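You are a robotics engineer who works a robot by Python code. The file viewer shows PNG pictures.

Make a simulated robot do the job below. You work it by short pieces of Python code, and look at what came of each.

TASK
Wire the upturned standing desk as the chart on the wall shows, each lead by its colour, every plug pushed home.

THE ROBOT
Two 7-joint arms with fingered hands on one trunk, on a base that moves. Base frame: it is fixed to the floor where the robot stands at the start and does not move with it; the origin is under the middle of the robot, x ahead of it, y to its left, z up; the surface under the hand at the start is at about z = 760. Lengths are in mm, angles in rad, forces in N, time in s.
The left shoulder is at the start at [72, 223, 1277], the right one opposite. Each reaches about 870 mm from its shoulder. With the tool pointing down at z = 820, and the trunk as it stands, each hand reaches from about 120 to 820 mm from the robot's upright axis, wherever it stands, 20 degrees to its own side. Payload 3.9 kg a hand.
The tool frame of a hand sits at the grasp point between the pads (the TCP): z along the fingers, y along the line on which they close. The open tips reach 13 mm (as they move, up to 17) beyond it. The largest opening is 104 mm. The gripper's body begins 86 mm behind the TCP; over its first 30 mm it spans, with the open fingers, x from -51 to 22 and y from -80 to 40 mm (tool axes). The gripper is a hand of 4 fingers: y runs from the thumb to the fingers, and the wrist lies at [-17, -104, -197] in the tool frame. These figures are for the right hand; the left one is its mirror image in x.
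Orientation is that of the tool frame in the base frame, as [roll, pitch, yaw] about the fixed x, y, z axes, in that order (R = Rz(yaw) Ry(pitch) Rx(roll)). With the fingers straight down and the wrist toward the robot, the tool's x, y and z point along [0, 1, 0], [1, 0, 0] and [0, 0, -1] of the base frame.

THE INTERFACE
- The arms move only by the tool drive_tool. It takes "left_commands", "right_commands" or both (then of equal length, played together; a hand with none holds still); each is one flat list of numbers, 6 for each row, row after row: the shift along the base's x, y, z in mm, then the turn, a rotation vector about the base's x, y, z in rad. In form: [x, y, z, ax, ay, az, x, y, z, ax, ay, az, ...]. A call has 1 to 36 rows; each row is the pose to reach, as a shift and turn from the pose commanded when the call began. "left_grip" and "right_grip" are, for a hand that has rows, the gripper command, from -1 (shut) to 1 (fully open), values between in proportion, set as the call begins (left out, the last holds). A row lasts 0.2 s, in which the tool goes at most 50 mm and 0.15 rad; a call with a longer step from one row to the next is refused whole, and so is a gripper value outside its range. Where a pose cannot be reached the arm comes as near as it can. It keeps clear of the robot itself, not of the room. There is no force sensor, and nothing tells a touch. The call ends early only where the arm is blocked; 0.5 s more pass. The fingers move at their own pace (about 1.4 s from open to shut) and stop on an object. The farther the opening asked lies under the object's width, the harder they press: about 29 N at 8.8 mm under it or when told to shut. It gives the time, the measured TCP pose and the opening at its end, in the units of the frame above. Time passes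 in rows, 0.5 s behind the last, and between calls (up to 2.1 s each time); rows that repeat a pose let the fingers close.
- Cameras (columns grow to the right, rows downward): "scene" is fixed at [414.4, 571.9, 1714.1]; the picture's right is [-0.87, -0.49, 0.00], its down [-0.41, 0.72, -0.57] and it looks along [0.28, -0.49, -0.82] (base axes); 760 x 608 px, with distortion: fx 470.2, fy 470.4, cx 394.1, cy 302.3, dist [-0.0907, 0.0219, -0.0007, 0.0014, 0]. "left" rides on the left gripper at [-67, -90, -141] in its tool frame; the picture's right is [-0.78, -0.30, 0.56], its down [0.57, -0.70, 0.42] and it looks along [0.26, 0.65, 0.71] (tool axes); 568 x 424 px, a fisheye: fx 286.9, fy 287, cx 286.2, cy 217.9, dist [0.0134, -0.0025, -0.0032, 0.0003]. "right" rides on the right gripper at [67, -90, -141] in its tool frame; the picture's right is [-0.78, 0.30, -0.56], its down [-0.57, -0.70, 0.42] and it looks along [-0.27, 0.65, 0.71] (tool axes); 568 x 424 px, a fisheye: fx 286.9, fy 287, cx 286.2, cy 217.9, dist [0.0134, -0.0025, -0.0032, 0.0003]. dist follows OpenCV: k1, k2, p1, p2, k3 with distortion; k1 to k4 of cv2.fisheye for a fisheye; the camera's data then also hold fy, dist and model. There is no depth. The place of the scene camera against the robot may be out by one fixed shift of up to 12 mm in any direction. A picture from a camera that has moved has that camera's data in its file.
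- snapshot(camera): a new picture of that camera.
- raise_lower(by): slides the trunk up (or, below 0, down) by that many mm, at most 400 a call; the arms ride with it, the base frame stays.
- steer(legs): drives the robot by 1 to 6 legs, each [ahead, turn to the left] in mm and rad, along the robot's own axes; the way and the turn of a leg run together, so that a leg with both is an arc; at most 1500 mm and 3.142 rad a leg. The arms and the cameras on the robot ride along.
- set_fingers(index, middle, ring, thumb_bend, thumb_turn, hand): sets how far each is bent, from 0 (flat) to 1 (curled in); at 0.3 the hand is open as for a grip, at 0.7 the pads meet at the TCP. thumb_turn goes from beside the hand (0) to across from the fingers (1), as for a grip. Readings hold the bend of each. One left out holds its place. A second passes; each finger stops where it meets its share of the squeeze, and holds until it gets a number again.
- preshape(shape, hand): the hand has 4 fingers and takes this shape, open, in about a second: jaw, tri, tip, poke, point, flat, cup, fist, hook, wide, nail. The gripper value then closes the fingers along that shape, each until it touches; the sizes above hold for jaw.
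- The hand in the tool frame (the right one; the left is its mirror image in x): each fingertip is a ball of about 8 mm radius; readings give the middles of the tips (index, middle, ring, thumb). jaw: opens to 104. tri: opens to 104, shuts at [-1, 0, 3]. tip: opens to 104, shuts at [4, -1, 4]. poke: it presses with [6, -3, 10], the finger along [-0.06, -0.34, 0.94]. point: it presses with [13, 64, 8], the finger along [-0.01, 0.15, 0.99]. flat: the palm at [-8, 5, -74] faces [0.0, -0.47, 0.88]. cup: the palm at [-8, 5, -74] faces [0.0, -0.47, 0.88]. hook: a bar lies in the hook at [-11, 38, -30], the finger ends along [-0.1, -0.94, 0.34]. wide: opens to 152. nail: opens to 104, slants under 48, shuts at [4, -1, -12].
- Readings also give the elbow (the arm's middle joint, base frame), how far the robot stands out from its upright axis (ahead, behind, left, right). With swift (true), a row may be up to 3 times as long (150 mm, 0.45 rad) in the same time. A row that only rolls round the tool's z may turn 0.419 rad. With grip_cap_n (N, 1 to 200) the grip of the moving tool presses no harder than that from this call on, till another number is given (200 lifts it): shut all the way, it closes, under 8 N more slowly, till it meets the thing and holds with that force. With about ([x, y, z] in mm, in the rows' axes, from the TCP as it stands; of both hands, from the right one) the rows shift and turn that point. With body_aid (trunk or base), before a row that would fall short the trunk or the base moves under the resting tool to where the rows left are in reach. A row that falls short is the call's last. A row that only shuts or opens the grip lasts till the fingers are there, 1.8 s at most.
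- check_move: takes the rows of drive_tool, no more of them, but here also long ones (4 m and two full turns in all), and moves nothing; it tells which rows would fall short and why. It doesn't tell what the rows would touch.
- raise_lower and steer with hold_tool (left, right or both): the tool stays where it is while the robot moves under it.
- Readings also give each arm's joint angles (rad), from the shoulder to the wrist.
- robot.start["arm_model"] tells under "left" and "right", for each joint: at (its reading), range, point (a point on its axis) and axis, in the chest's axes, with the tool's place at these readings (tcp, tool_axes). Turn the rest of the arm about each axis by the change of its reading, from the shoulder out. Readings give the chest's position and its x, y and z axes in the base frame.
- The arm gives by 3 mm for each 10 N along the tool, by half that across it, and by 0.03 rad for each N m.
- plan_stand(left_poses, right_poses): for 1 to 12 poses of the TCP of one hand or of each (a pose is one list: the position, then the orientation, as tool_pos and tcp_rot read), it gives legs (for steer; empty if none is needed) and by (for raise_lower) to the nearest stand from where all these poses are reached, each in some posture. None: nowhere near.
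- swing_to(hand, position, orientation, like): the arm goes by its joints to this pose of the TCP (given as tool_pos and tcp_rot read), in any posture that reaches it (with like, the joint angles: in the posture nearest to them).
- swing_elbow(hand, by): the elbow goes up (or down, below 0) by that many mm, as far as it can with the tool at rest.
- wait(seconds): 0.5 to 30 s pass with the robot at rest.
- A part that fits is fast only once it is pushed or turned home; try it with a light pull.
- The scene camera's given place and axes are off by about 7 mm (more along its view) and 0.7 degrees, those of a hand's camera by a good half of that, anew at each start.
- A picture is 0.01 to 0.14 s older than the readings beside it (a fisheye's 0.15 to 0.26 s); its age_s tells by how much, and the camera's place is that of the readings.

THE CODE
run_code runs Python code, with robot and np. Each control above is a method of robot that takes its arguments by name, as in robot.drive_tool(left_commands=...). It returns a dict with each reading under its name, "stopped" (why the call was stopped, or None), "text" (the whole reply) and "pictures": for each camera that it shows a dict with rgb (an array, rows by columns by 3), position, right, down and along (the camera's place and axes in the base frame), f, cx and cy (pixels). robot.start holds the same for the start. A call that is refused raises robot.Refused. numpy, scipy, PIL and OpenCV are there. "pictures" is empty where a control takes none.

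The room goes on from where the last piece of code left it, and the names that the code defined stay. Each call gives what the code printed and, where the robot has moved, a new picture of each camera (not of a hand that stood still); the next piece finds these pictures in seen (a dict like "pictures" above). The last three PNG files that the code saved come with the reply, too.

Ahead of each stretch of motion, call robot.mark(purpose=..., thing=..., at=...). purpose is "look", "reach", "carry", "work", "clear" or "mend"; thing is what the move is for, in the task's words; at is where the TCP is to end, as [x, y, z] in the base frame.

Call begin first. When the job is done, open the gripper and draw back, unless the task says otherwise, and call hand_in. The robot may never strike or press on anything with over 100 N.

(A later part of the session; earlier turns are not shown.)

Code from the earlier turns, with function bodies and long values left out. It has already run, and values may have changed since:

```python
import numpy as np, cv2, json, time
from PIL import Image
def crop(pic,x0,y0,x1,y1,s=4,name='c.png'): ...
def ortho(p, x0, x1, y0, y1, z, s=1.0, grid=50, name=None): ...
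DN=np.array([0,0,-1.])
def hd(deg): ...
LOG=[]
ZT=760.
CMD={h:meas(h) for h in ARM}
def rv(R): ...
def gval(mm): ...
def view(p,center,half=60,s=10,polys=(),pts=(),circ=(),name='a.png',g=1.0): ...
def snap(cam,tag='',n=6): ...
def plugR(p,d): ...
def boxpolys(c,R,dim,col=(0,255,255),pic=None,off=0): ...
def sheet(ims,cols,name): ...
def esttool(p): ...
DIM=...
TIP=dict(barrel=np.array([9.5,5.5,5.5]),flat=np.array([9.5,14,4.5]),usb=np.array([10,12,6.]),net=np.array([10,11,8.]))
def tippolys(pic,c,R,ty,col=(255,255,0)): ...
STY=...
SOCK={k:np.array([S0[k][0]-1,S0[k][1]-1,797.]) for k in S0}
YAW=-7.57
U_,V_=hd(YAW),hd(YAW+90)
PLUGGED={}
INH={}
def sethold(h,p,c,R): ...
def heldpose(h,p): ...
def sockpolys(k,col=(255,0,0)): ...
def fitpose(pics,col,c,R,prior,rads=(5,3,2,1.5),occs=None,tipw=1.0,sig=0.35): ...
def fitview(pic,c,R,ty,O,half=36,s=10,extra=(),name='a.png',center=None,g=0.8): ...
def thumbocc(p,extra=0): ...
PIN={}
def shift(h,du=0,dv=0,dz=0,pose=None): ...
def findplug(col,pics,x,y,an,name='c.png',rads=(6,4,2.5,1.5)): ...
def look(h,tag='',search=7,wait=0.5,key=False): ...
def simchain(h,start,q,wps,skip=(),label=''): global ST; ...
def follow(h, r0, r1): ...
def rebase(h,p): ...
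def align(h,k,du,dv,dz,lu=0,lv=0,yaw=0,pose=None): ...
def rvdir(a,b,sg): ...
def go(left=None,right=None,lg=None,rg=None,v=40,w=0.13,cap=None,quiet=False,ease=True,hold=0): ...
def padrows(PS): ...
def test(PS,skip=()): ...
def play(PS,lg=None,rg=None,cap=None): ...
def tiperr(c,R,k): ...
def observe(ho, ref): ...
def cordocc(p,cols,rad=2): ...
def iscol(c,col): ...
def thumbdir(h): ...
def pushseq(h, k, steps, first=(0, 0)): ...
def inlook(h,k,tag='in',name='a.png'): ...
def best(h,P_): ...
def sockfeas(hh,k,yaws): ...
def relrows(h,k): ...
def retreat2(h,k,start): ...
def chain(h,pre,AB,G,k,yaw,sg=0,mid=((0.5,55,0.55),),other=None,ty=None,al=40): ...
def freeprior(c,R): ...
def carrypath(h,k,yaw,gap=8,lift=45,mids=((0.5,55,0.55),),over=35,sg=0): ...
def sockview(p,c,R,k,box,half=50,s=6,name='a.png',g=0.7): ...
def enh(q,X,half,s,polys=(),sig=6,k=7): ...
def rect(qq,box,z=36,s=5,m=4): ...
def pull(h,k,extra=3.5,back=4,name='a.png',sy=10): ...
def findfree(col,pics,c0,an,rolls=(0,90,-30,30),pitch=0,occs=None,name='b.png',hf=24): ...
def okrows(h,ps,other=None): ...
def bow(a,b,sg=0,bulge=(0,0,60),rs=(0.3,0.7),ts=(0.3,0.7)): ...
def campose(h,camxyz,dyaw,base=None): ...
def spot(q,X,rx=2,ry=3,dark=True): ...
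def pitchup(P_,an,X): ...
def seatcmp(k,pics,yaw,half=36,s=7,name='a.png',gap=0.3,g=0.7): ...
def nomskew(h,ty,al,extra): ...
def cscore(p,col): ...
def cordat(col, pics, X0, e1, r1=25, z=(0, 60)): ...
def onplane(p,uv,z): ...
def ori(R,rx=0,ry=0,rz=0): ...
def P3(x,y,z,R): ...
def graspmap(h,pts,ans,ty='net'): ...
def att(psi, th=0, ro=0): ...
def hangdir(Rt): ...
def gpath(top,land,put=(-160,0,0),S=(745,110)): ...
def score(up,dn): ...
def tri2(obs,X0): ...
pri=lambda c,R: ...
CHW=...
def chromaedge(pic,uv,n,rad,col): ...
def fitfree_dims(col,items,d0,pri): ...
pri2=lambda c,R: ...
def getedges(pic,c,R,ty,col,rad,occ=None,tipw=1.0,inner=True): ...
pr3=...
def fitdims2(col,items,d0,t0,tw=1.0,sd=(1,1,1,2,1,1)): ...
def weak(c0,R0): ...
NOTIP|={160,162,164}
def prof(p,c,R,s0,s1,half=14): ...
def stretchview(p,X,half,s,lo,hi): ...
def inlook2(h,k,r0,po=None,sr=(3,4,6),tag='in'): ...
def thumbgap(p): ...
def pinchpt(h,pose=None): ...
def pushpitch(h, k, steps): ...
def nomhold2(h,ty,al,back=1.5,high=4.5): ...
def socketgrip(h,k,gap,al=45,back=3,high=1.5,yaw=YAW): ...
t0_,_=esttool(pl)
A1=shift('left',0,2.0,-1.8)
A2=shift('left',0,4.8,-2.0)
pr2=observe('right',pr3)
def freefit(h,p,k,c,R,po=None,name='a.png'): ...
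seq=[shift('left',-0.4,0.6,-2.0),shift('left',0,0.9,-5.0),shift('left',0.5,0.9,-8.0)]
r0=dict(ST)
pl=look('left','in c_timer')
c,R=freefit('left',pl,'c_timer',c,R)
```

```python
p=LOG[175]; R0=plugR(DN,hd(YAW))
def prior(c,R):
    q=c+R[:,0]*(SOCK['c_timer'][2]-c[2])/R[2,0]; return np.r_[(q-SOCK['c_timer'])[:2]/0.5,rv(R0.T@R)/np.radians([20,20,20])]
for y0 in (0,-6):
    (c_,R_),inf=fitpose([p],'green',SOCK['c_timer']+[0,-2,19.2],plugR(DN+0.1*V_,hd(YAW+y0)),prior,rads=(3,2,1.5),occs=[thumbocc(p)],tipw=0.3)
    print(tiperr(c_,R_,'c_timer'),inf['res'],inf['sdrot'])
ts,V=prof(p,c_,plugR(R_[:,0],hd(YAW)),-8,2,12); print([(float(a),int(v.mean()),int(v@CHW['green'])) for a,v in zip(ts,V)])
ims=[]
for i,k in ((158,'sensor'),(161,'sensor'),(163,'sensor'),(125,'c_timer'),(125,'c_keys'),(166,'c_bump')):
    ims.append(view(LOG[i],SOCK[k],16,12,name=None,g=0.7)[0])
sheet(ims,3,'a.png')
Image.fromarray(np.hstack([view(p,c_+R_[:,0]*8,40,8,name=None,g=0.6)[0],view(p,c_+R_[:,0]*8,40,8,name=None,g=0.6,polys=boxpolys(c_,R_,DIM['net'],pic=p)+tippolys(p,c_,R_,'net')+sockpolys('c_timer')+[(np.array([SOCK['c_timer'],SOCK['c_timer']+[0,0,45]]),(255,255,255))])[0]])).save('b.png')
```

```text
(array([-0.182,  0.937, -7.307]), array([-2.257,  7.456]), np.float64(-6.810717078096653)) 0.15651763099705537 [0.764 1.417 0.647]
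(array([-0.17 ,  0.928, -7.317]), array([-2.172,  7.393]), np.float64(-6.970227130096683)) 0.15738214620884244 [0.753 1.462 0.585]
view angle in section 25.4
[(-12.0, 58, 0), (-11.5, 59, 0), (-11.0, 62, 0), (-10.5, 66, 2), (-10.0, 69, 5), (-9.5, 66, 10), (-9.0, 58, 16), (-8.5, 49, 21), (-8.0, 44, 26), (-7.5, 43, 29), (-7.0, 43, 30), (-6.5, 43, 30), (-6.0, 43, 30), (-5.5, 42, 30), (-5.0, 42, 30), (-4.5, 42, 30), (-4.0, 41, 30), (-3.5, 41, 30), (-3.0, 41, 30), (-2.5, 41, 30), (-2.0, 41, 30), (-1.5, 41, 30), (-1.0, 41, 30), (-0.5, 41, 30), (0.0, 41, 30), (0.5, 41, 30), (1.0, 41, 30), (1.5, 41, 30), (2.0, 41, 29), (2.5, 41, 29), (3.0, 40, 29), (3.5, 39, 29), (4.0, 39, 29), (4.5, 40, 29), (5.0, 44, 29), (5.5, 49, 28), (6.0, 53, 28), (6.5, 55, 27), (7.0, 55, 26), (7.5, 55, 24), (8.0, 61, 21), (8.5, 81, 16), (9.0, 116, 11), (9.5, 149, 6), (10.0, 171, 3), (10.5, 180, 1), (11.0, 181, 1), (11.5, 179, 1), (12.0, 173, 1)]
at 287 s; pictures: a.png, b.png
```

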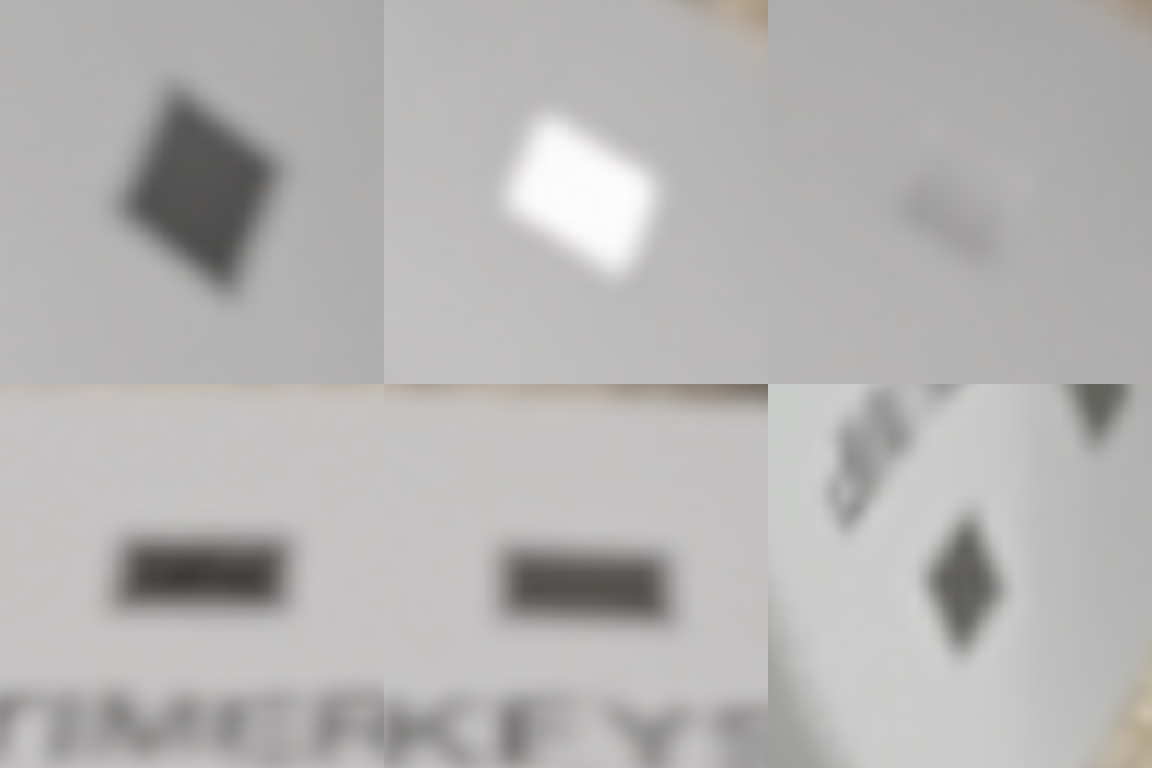

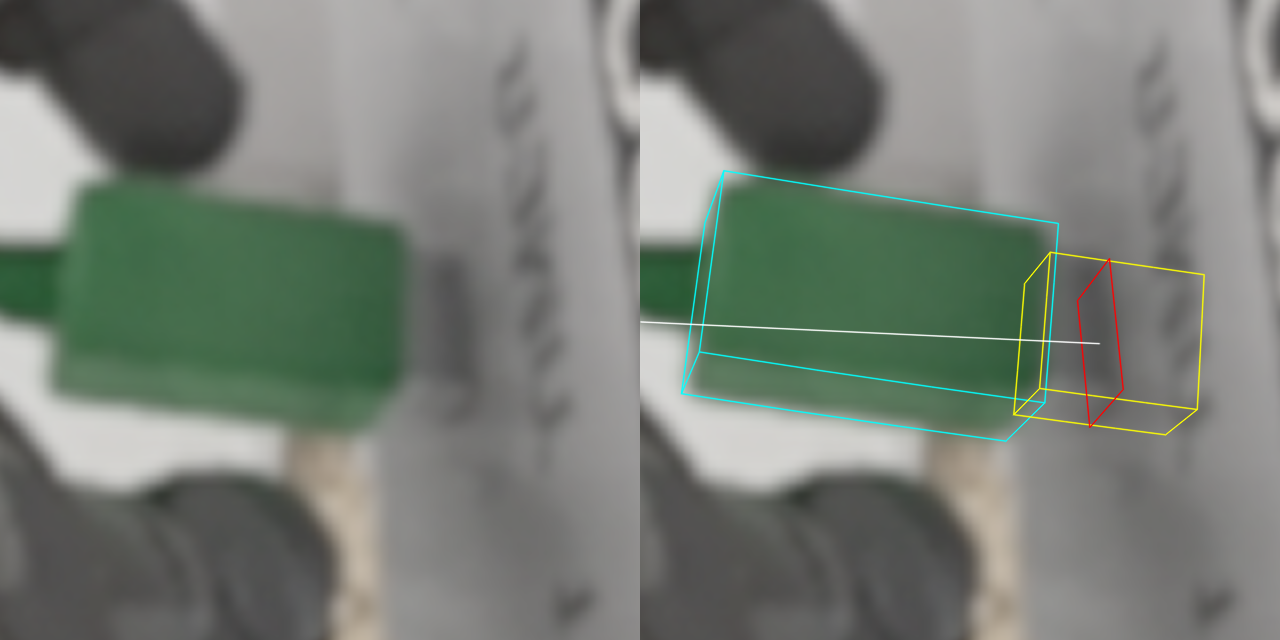

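```python
A1=align('left','c_timer',-0.6,-1.0,3.0,yaw=4); A2=align('left','c_timer',-1.0,-1.6,4.5,yaw=9); A3=align('left','c_timer',-1.0,-1.6,4.5,yaw=13)
robot.mark(purpose='work',thing='square green plug in CONTROL: TIMER',at=A3[0].tolist())
r0=dict(ST); r=play({'left':[A1,A2,A3]})
pl=look('left','in c_timer'); c,R=freefit('left',pl,'c_timer',c,R); print(ST['time'],pl['r']['left_fingertips'])
ts,V=prof(pl,c,plugR(R[:,0],hd(YAW)),8,11,12); print([(float(a),int(v.mean()),int(v@CHW['green'])) for a,v in zip(ts,V) if abs(a)>3])
```

```text
left t 287.8 pos [868.1 -92.3 817.8] err [ 0.3 -3.6  0.7] [-0.012  0.004 -0.013] open 4.5 tips [-7.8, 10.7, 5.3] [7.2, -10.7, -0.1] q [0.61, 0.38, -1.11, 1.4, -0.5, -0.52, 0.65] elbow [530.0, 308.0, 962.0]
view 187 in c_timer n [82, 97, 107, 71, 16, 15] res 0.08 ZT 760.19 dp [-0.353  0.632  1.378 -0.14   1.121 -0.231] est-cmd [-1.159 -3.225  2.304] [-11.578   5.33  -10.313] read-cmd [ 0.271 -3.58   0.781]
 gap 6.08 lean [-0.3  2.1] yaw -1.9 res 0.15 [34]
in hand [0.254 1.138 5.994] tips in plug frame [  0.695 -12.487  -0.604] [-2.753 12.856 -4.531]
pinch in plug frame [-1.029  0.184 -2.568]
288.3 [[-7.8, 10.7, 5.3], [11.1, -2.2, -57.2], [29.9, -4.8, -64.2], [7.0, -10.2, 1.6]]
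view angle in section 9.3
[(-12.0, 170, 0), (-11.5, 170, 0), (-11.0, 172, 0), (-10.5, 174, 1), (-10.0, 171, 2), (-9.5, 155, 3), (-9.0, 124, 7), (-8.5, 85, 11), (-8.0, 51, 16), (-7.5, 34, 19), (-7.0, 30, 22), (-6.5, 31, 24), (-6.0, 31, 24), (-5.5, 32, 24), (-5.0, 32, 25), (-4.5, 32, 25), (-4.0, 33, 25), (-3.5, 33, 25), (3.5, 30, 24), (4.0, 30, 24), (4.5, 30, 23), (5.0, 29, 23), (5.5, 29, 21), (6.0, 33, 20), (6.5, 45, 17), (7.0, 62, 14), (7.5, 83, 12), (8.0, 112, 8), (8.5, 142, 5), (9.0, 165, 3), (9.5, 177, 2), (10.0, 181, 1), (10.5, 181, 1), (11.0, 180, 0), (11.5, 180, 1), (12.0, 180, 1)]
at 288 s; pictures: scene, left, a.png
```

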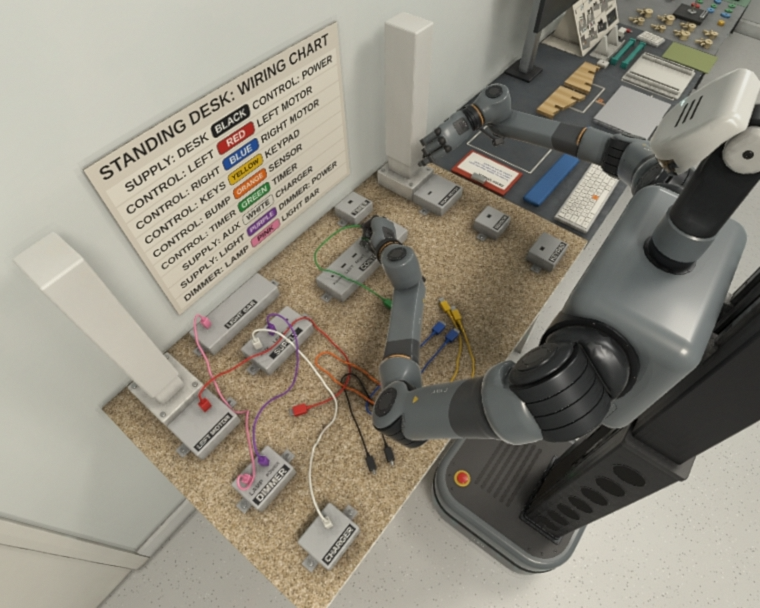

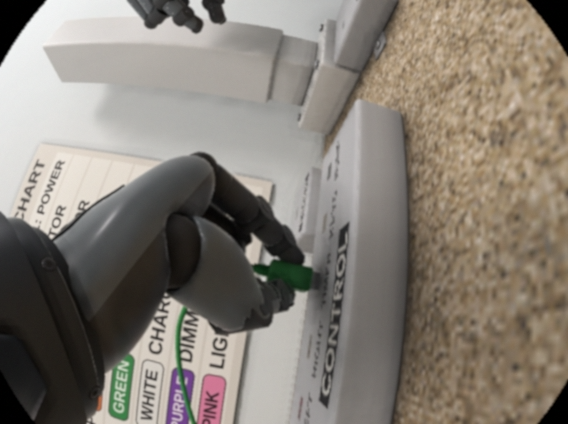

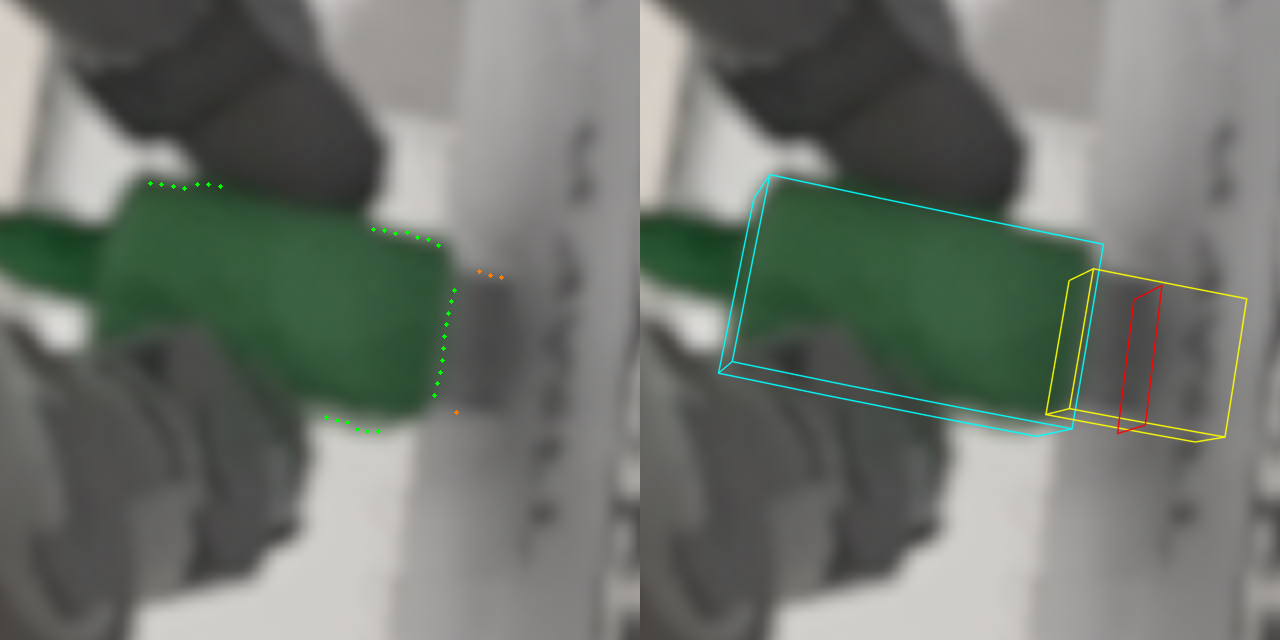

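```python
seq=[shift('left',0,-0.8,0.5),shift('left',0,-1.6,0.5),shift('left',0.4,-1.6,-2),shift('left',1.0,-1.6,-4.5)]
robot.mark(purpose='work',thing='green plug into CONTROL: TIMER',at=seq[-1][0].tolist())
r0=dict(ST); r=play({'left':seq},lg=-1,cap=13)
pl=look('left','in c_timer'); c,R=freefit('left',pl,'c_timer',c,R); print(ST['time'],pl['r']['left_fingertips'])
```

```text
BAD None
left t 289.4 pos [867.1 -92.9 819.6] err [-1.5 -2.5  7. ] [-0.011  0.    -0.009] open 0.8 tips [-8.5, 10.8, 5.0] [6.6, -11.9, 1.9] q [0.61, 0.37, -1.1, 1.38, -0.52, -0.52, 0.65] elbow [531.0, 311.0, 964.0]
view 188 in c_timer n [83, 110, 98, 71, 16, 14] res 0.08 ZT 760.19 dp [-0.31   0.4    0.266  0.187  0.286  0.925] est-cmd [-2.303 -2.326  7.298] [-10.572  -0.697  -7.252] read-cmd [-1.409 -2.563  6.881]
 gap 5.78 lean [-1.8  0.8] yaw -1.8 res 0.22 [37]
in hand [0.889 0.048 7.187] tips in plug frame [  0.436 -14.317  -1.833] [-2.656 12.611 -6.102]
pinch in plug frame [-1.11  -0.853 -3.968]
289.9 [[-8.5, 10.8, 5.0], [11.1, -2.2, -57.2], [29.9, -4.8, -64.2], [6.6, -11.9, 1.9]]
at 290 s; pictures: scene, left, a.png
```

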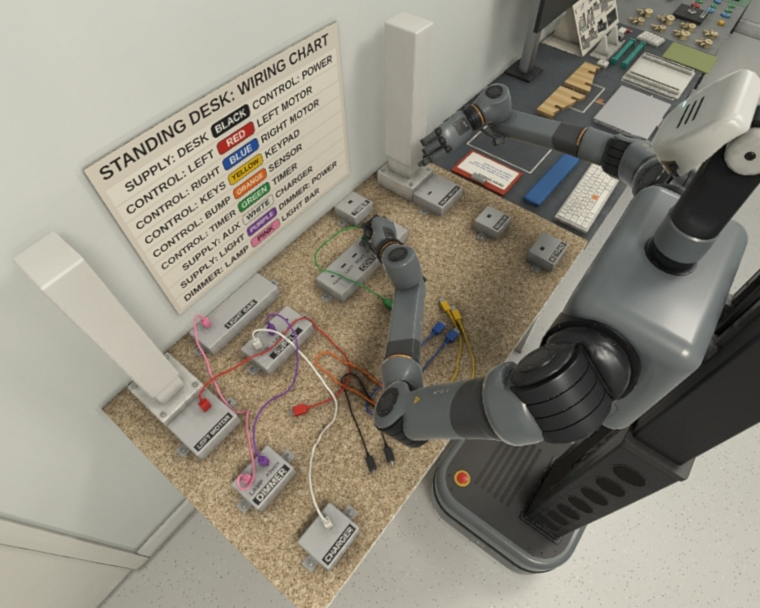

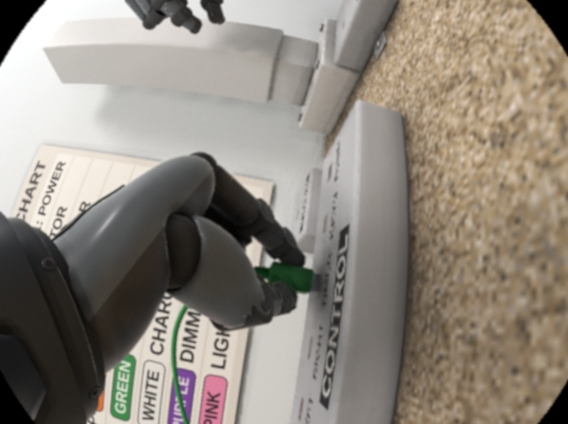

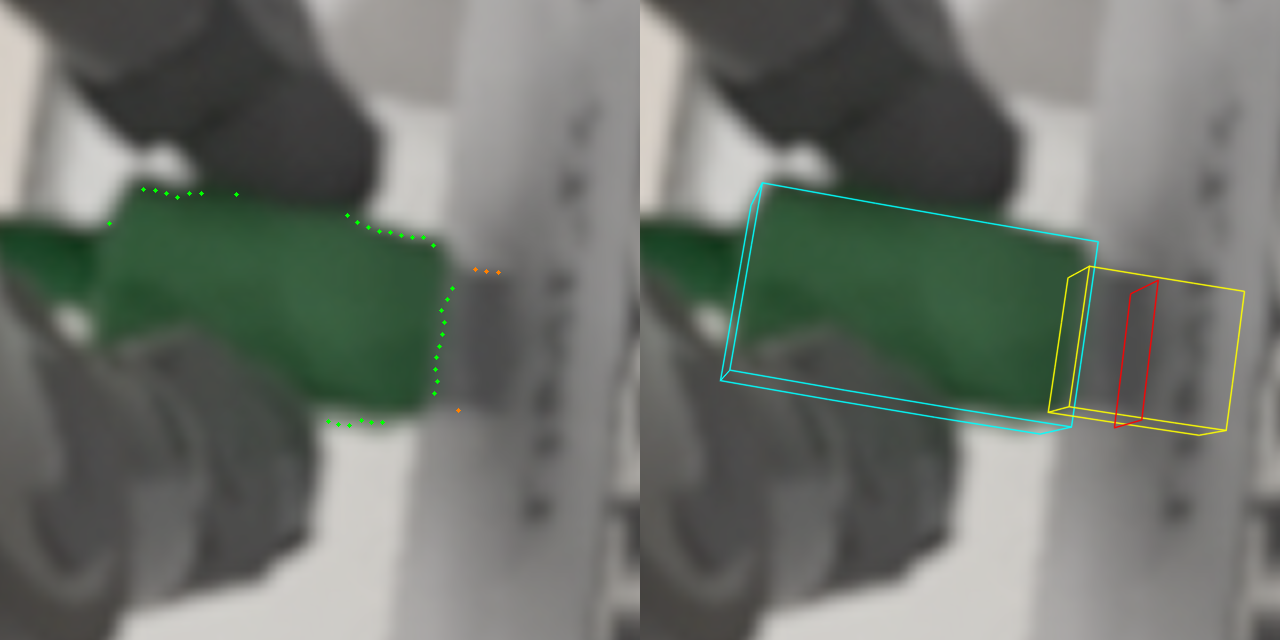

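```python
seq=[shift('left',-0.3,0,-2),shift('left',1.8,-0.3,-3.5),shift('left',1.4,-0.3,-5)]
r0=dict(ST); r=play({'left':seq})
pl=look('left','in c_timer'); c,R=freefit('left',pl,'c_timer',c,R); print(ST['time'],pl['r']['left_fingertips'])
```

```text
BAD None
left t 290.8 pos [868.2 -94.6 818.5] err [-1.8 -3.7 10.9] [-0.009 -0.006 -0.008] open 0.7 tips [-7.9, 10.3, 5.4] [8.0, -11.7, 1.9] q [0.61, 0.36, -1.1, 1.37, -0.53, -0.51, 0.65] elbow [531.0, 306.0, 966.0]
view 189 in c_timer n [81, 96, 107, 70, 15, 14] res 0.09 ZT 760.19 dp [-0.336  1.014  0.064 -0.33   0.673 -0.756] est-cmd [-2.817 -2.222 10.369] [-9.252 -4.281 -7.497] read-cmd [-1.758 -3.681 10.781]
 gap 5.49 lean [-0.2  0.9] yaw -1.3 res 0.15 [36]
in hand [ 1.232 -0.163  5.036] tips in plug frame [  2.089 -13.734  -0.126] [-2.126 13.082 -3.617]
pinch in plug frame [-0.018 -0.326 -1.872]
291.3 [[-7.9, 10.3, 5.4], [11.1, -2.2, -57.2], [29.9, -4.8, -64.2], [8.0, -11.7, 1.9]]
at 291 s; pictures: scene, a.png
```

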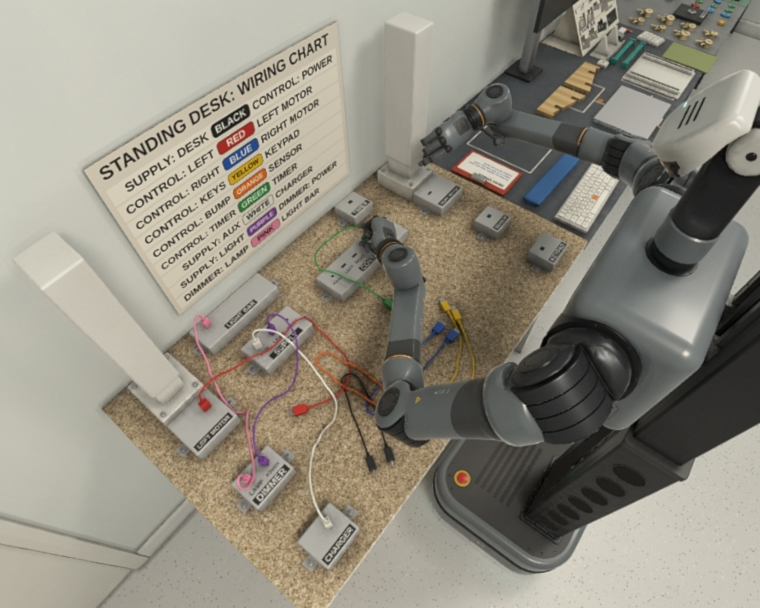

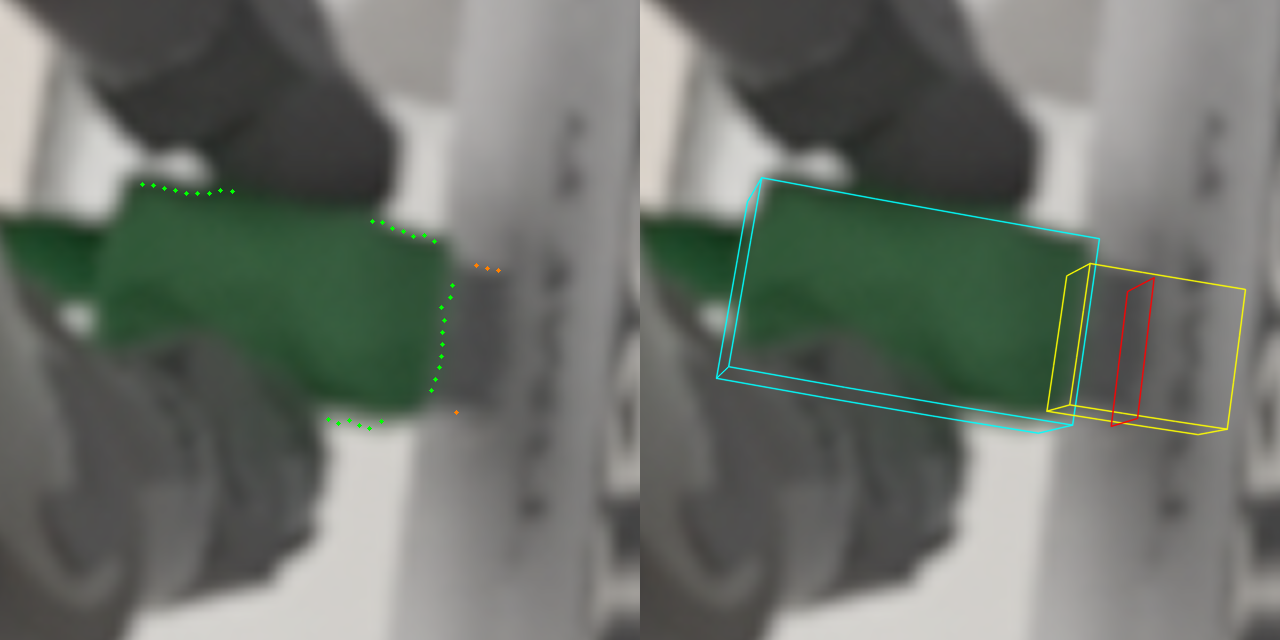

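```python
z0=esttool(pl)[0][2]
seq=[shift('left',-1.0,-0.6,4),shift('left',-2.0,-1.4,8),shift('left',-2.8,-2.2,11.5),shift('left',-3.4,-2.5,14.5)]
robot.mark(purpose='work',thing='light pull on green plug',at=seq[-1][0].tolist())
r0=dict(ST); r=play({'left':seq})
pl=look('left','pull c_timer'); c,R=freefit('left',pl,'c_timer',c,R); print(ST['time'],pl['r']['left_fingertips'],esttool(pl)[0][2]-z0)
```

```text
left t 292.6 pos [867.7 -92.6 818.6] err [ 1.4  0.3 -3.5] [-0.002  0.007 -0.001] open 0.6 tips [-7.9, 10.3, 5.4] [5.7, -12.5, 2.1] q [0.62, 0.38, -1.12, 1.4, -0.48, -0.55, 0.64] elbow [535.0, 310.0, 964.0]
view 190 pull c_timer n [83, 111, 99, 73, 16, 14] res 0.09 ZT 760.19 dp [-0.722  0.672  0.452  0.07   1.008  0.048] est-cmd [ 0.31   0.55  -1.823] [-2.569  9.166 -3.361] read-cmd [ 1.442  0.349 -3.519]
 gap 5.03 lean [-3.1 -0.6] yaw -2.0 res 0.16 [34]
in hand [ 0.333 -0.204  8.143] tips in plug frame [ -0.132 -13.525  -1.639] [-3.134 12.486 -7.128]
pinch in plug frame [-1.633 -0.52  -4.384]
293.1 [[-7.9, 10.3, 5.4], [11.1, -2.2, -57.2], [29.9, -4.8, -64.2], [5.7, -12.5, 2.1]] 2.308416420432536
at 293 s; pictures: scene, a.png
```

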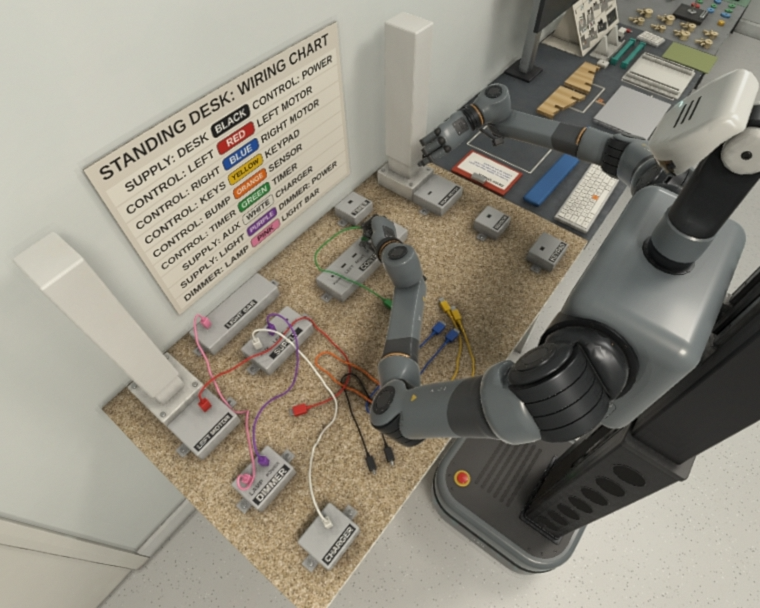

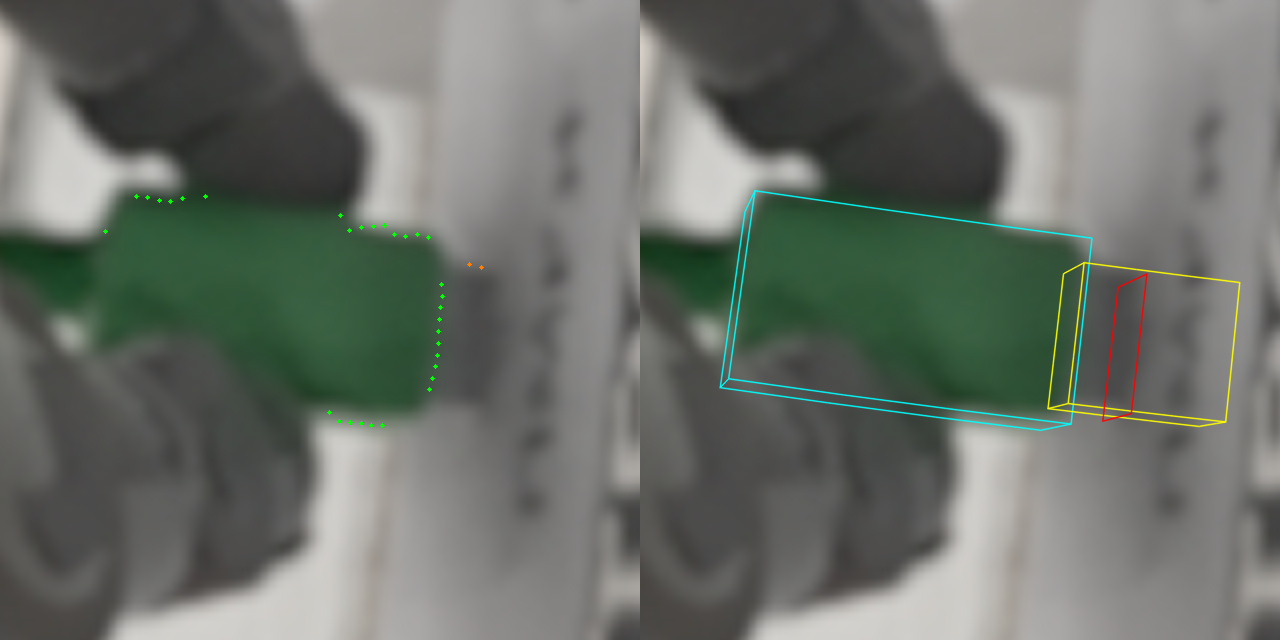

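```python
PLUGGED['c_timer']='green'
ps=snap('scene','now'); pS=LOG[156] if LOG[156]['cam']=='scene' else None; print([(p['id'],p['cam'],p['tag']) for p in LOG[146:]])
pics=[LOG[146],LOG[160],LOG[156]]
RC=[]
for x in range(880,715,-15):
    try:
        X,s=cordat('red',[LOG[156],LOG[160],LOG[144]] if x<850 else [LOG[156],LOG[160],LOG[146]],(x,170),np.array([0,1.,0]),r1=45,z=(0,60)); RC.append(X); print(x,X.round(1),'h %.1f'%(X[2]-ZT),round(s,2))
    except Exception as e: print(x,e)
ortho(ps,540,1020,-260,420,ZT+4,1.7,name='a.png');
pr2=observe('right',pr3); crop(pr2,60,0,300,240,4,'b.png')
```

```text
[(146, 'left', 'at greenA'), (147, 'right', 'observer'), (148, 'left', 'closed greenA'), (149, 'scene', 'lift'), (150, 'right', 'observe'), (151, 'scene', 'lift'), (152, 'right', 'observe'), (153, 'scene', 'lift'), (154, 'right', 'observe'), (155, 'left', 'lay green'), (156, 'scene', 'lay'), (157, 'right', 'observe'), (158, 'left', 'put green'), (159, 'right', 'observe'), (160, 'right', 'observer'), (161, 'left', 'closed greenF'), (162, 'right', 'observe'), (163, 'left', 'lift greenF'), (164, 'right', 'observer'), (165, 'left', 'over c_timer'), (166, 'right', 'observer'), (167, 'left', 'at c_timer'), (168, 'right', 'observe'), (169, 'left', 'in c_timer'), (170, 'right', 'observe'), (171, 'left', 'in c_timer'), (172, 'right', 'observe'), (173, 'left', 'in c_timer'), (174, 'right', 'observe'), (175, 'left', 'regrip c_timer'), (176, 'right', 'observe'), (177, 'left', 'closed c_timer'), (178, 'left', 'in c_timer'), (179, 'right', 'observe'), (180, 'left', 'in c_timer'), (181, 'right', 'observe'), (182, 'left', 'pull c_timer'), (183, 'right', 'observe'), (184, 'left', 'in c_timer'), (185, 'right', 'observe'), (186, 'left', 'in c_timer'), (187, 'left', 'in c_timer'), (188, 'left',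 'in c_timer'), (189, 'left', 'in c_timer'), (190, 'left', 'pull c_timer'), (191, 'scene', 'now')]
880 [880.  178.2 802.5] h 42.3 0.28
865 [865.  173.9 815.7] h 55.5 0.15
850 [850.  159.2 818.4] h 58.2 0.05
835 [835.  169.4 781.2] h 21.0 0.13
820 [820.  170.2 774.8] h 14.6 0.15
805 [805.  173.2 769.9] h 9.7 0.13
790 [790.  177.3 767. ] h 6.8 0.15
775 [775.  180.6 763.9] h 3.8 0.32
760 [760. 183. 763.] h 2.8 0.23
745 [745.  191.1 761.8] h 1.6 0.28
730 [730.  202.7 761.7] h 1.5 0.27
at 293 s; pictures: a.png, b.png
```

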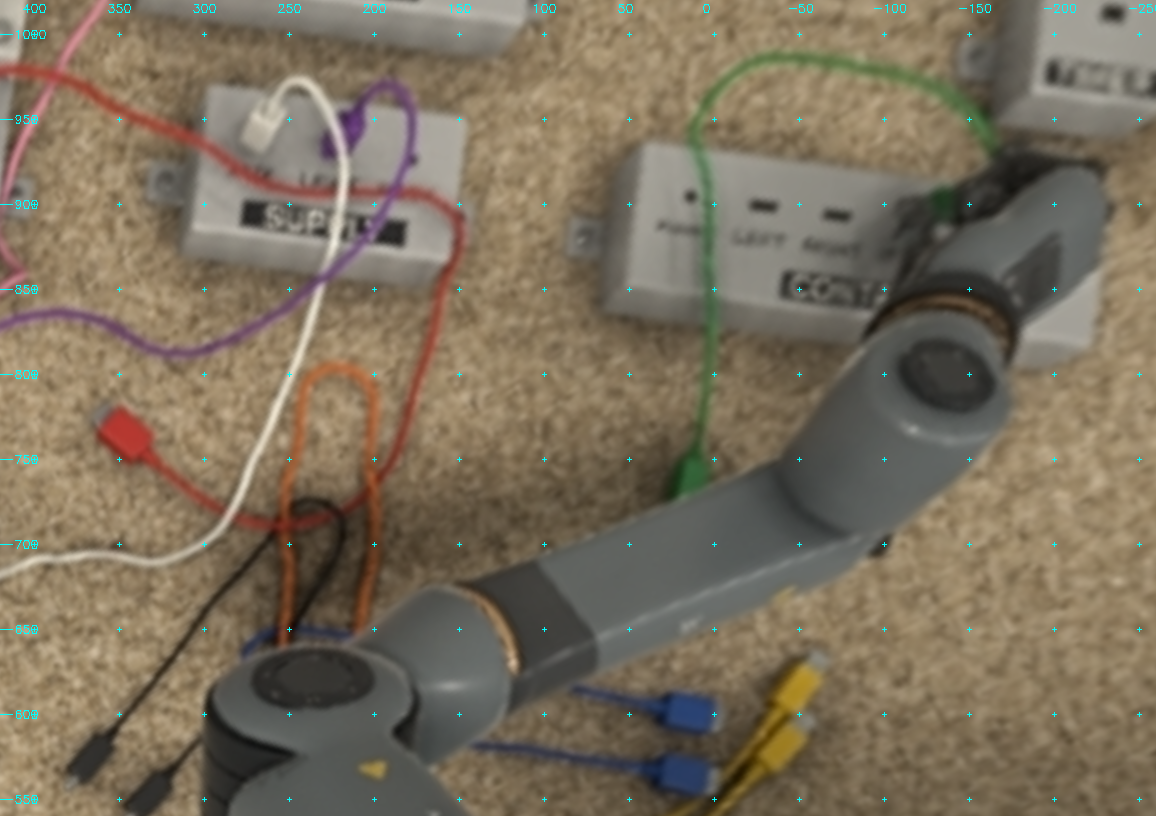

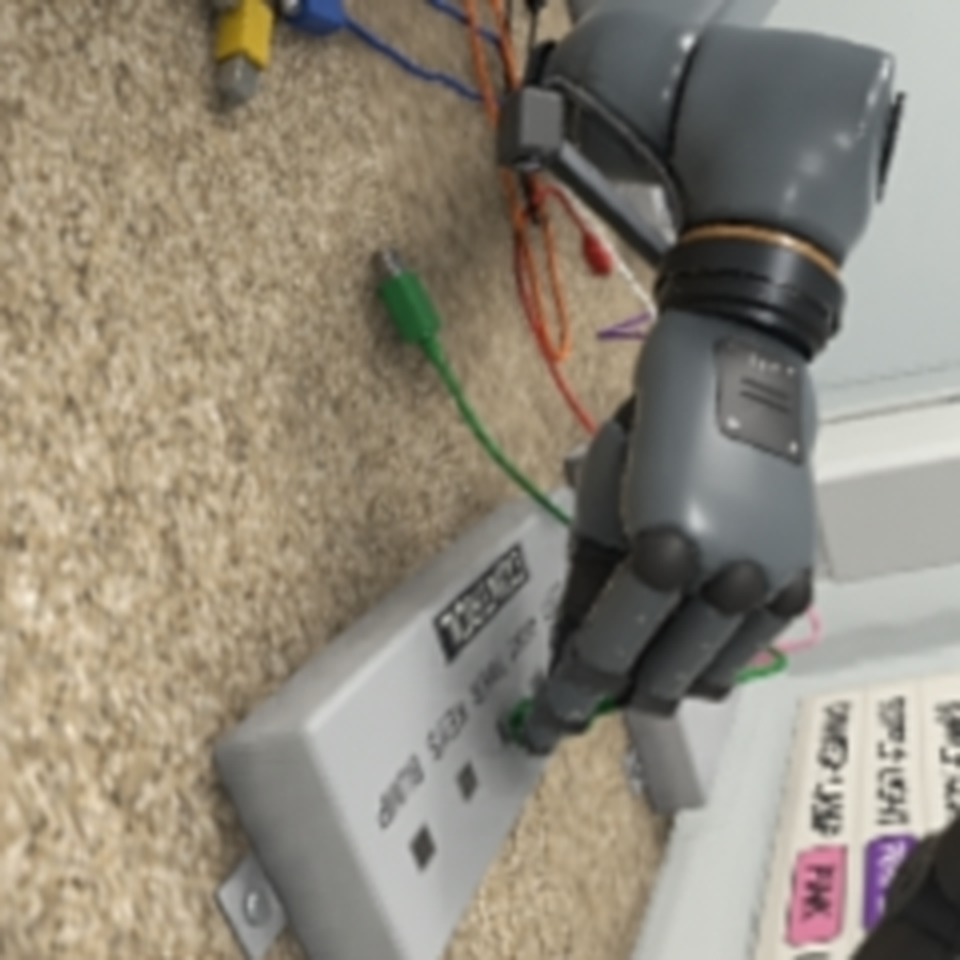

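```python
cS,RS=findfree('green',[pr2,ps],np.array([738,14,ZT+7.]),170,rolls=(0,90,40,-40),name='a.png')
DIM['usb']=DIM['net'].copy(); TIP['usb']=TIP['net'].copy()
cO1,aO1=findplug('orange',[LOG[156]],566,222,172,name='b.png',rads=(3,2))
cO2,aO2=findplug('orange',[LOG[156]],566,260,176,name='c.png',rads=(3,2))
print(robot.start['text'][:1500])
```

```text
green 0 [732.   18.4 770.4] h 10.2 yaw 173.5 pitch -12.0 roll 7.2 res 0.14 [30, 12]
green 90 [731.6  18.2 770.4] h 10.2 yaw 175.3 pitch -12.5 roll 106.0 res 0.13 [27, 11]
green 40 [731.9  18.7 770.1] h 9.9 yaw 169.4 pitch -14.8 roll 36.4 res 0.11 [29, 9]
green -40 [734.8  19.4 770.3] h 10.1 yaw 155.6 pitch -10.7 roll -63.6 res 0.41 [26, 12]
orange [565.972 220.545 766.587] yaw 171.3 res 0.64 [22]
orange [566.772 257.813 766.586] yaw 177.0 res 0.77 [21]
time: 0.0
left_tool_pos: [440.4, 275.6, 1082.4]
left_tcp_rot: [3.141, 0.001, 1.572]
left_opening: 103.6
left_shape: jaw
left_bend: [0.3, 0.3, 0.3, 0.3, 0.98]
left_fingertips: [[-12.2, 58.8, 2.3], [10.7, 60.2, 3.9], [35.3, 60.2, -0.3], [0.2, -59.8, 0.8]]
left_joint angles: [0.112, 0.145, 0.051, 2.508, 0.141, -1.969, 0.113]
left_elbow: [131.5, 267.7, 994.9]
right_tool_pos: [502.7, -96.0, 1013.8]
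right_tcp_rot: [3.142, 0.001, 1.572]
right_opening: 103.4
right_shape: jaw
right_bend: [0.3, 0.3, 0.3, 0.3, 0.98]
right_fingertips: [[12.1, 58.9, 3.2], [-11.4, 60.8, 4.0], [-34.9, 59.0, 0.1], [0.1, -60.0, 1.1]]
right_joint angles: [0.234, 0.225, -0.552, 2.185, -0.07, -1.731, 0.639]
right_elbow: [165.3, -267.6, 1009.2]
trunk travel left (down, up): [-730.0, 210.0]
robot x, y, heading: [-0.1, -0.2, 0.0]
stands out: [580.0, 235.0, 330.0, 339.0]
chest position: [0.3, 0.5, 1276.6]
chest axes: [[1.0, 0.0, -0.0001], [0.0, 1.0, 0.0], [0.0001, 0.0, 1.0]]
at 293 s; pictures: a.png, b.png, c.png
```

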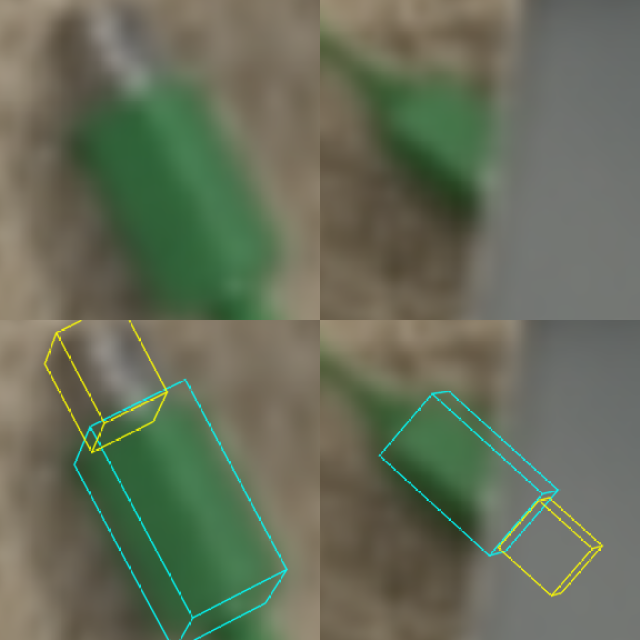

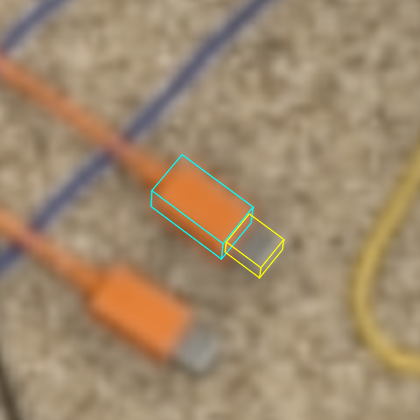

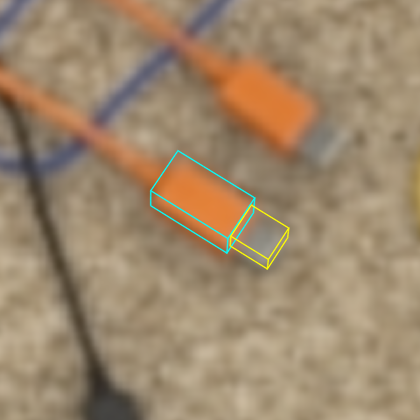

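```python
t,Rt=esttool(pl); rel=[(t+[-0.3,-0.3,0.3],CMD['left'][1])]; sv=CMD['left']; CMD['left']=rel[0]; rel+=pushseq('left','c_timer',[(-2.0,-3)]); CMD['left']=sv
rt=retreat2('left','c_timer',rel[-1]); print([x[0] for x in rel+rt])
robot.mark(purpose='clear',thing='green plug in CONTROL: TIMER',at=rt[-1][0].tolist())
r=play({'left':rel},lg=gval(26),cap=25)
if r['left_opening']>18:
    r=go(left=rt,v=30)
pl=look('left','after c_timer'); pr3=look('right','observer',wait=0); NOTIP.add(pr3['id'])
R0=plugR(DN,hd(YAW))
def prior(c,R):
    q=c+R[:,0]*(SOCK['c_timer'][2]-c[2])/R[2,0]; return np.r_[(q-SOCK['c_timer'])[:2]/0.5,rv(R0.T@R)/np.radians([20,20,20])]
(c_,R_),inf=fitpose([pl,pr3],'green',SOCK['c_timer']+[0,0,18.8],R0,prior,rads=(4,3,2,1.5),occs=[thumbocc(pl),None],tipw=0.3)
print(tiperr(c_,R_,'c_timer'),inf['res'],inf['sdrot'])
Image.fromarray(np.vstack([cv2.resize(fitview(p,c_,R_,'net',o[1],hf,330//hf,extra=sockpolys('c_timer'),name=None,center=c_+R_[:,0]*6,g=0.7),(1200,600)) for p,o,hf in zip([pl,pr3],inf['O'],(36,22))])).save('a.png')
```

```text
[array([866.268, -92.699, 820.596]), array([866.075, -93.867, 822.512]), array([852.057, -92.847, 833.365]), array([828.242, -89.77 , 867.229])]
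left t 294.5 pos [864.7 -94.2 824.4] err [-1.4 -0.3  1.9] [-0.006  0.002 -0.006] open 27.8 tips [-8.9, 20.5, 4.0] [0.7, -22.1, 1.8] q [0.65, 0.38, -1.15, 1.42, -0.44, -0.6, 0.59] elbow [542.0, 310.0, 974.0]
left t 295.4 pos [827.5 -89.7 867.3] err [-0.7  0.1  0.1] [-0.     0.001 -0.008] open 27.8 tips [-8.9, 20.5, 4.0] [0.7, -22.1, 1.8] q [0.69, 0.46, -1.2, 1.68, -0.29, -0.84, 0.44] elbow [548.0, 326.0, 985.0]
view 193 after c_timer n [151, 185, 181, 191, 35, 34] res 0.12 ZT 760.18 dp [-0.164  0.332  0.694 -0.679  1.086 -0.034] est-cmd [-0.957  0.446  0.598] [-1.336  2.457 -5.966] read-cmd [-0.442 -0.03   0.171]
view 194 observer n [67, 86, 83, 99, 24, 25] res 0.12 ZT 760.18 dp [ 0.153 -0.115  0.493  0.683 -1.518 -2.246] est-cmd [-0.032 -0.113  1.413] [ 3.944 -3.04   2.829] read-cmd [-1.259 -0.152  1.791]
(array([ 0.081, -0.228, -7.738]), array([1.153, 0.67 ]), np.float64(-2.1175509644388555)) 0.19273345638558792 [0.509 1.001 0.328]
at 296 s; pictures: scene, left, a.png
```

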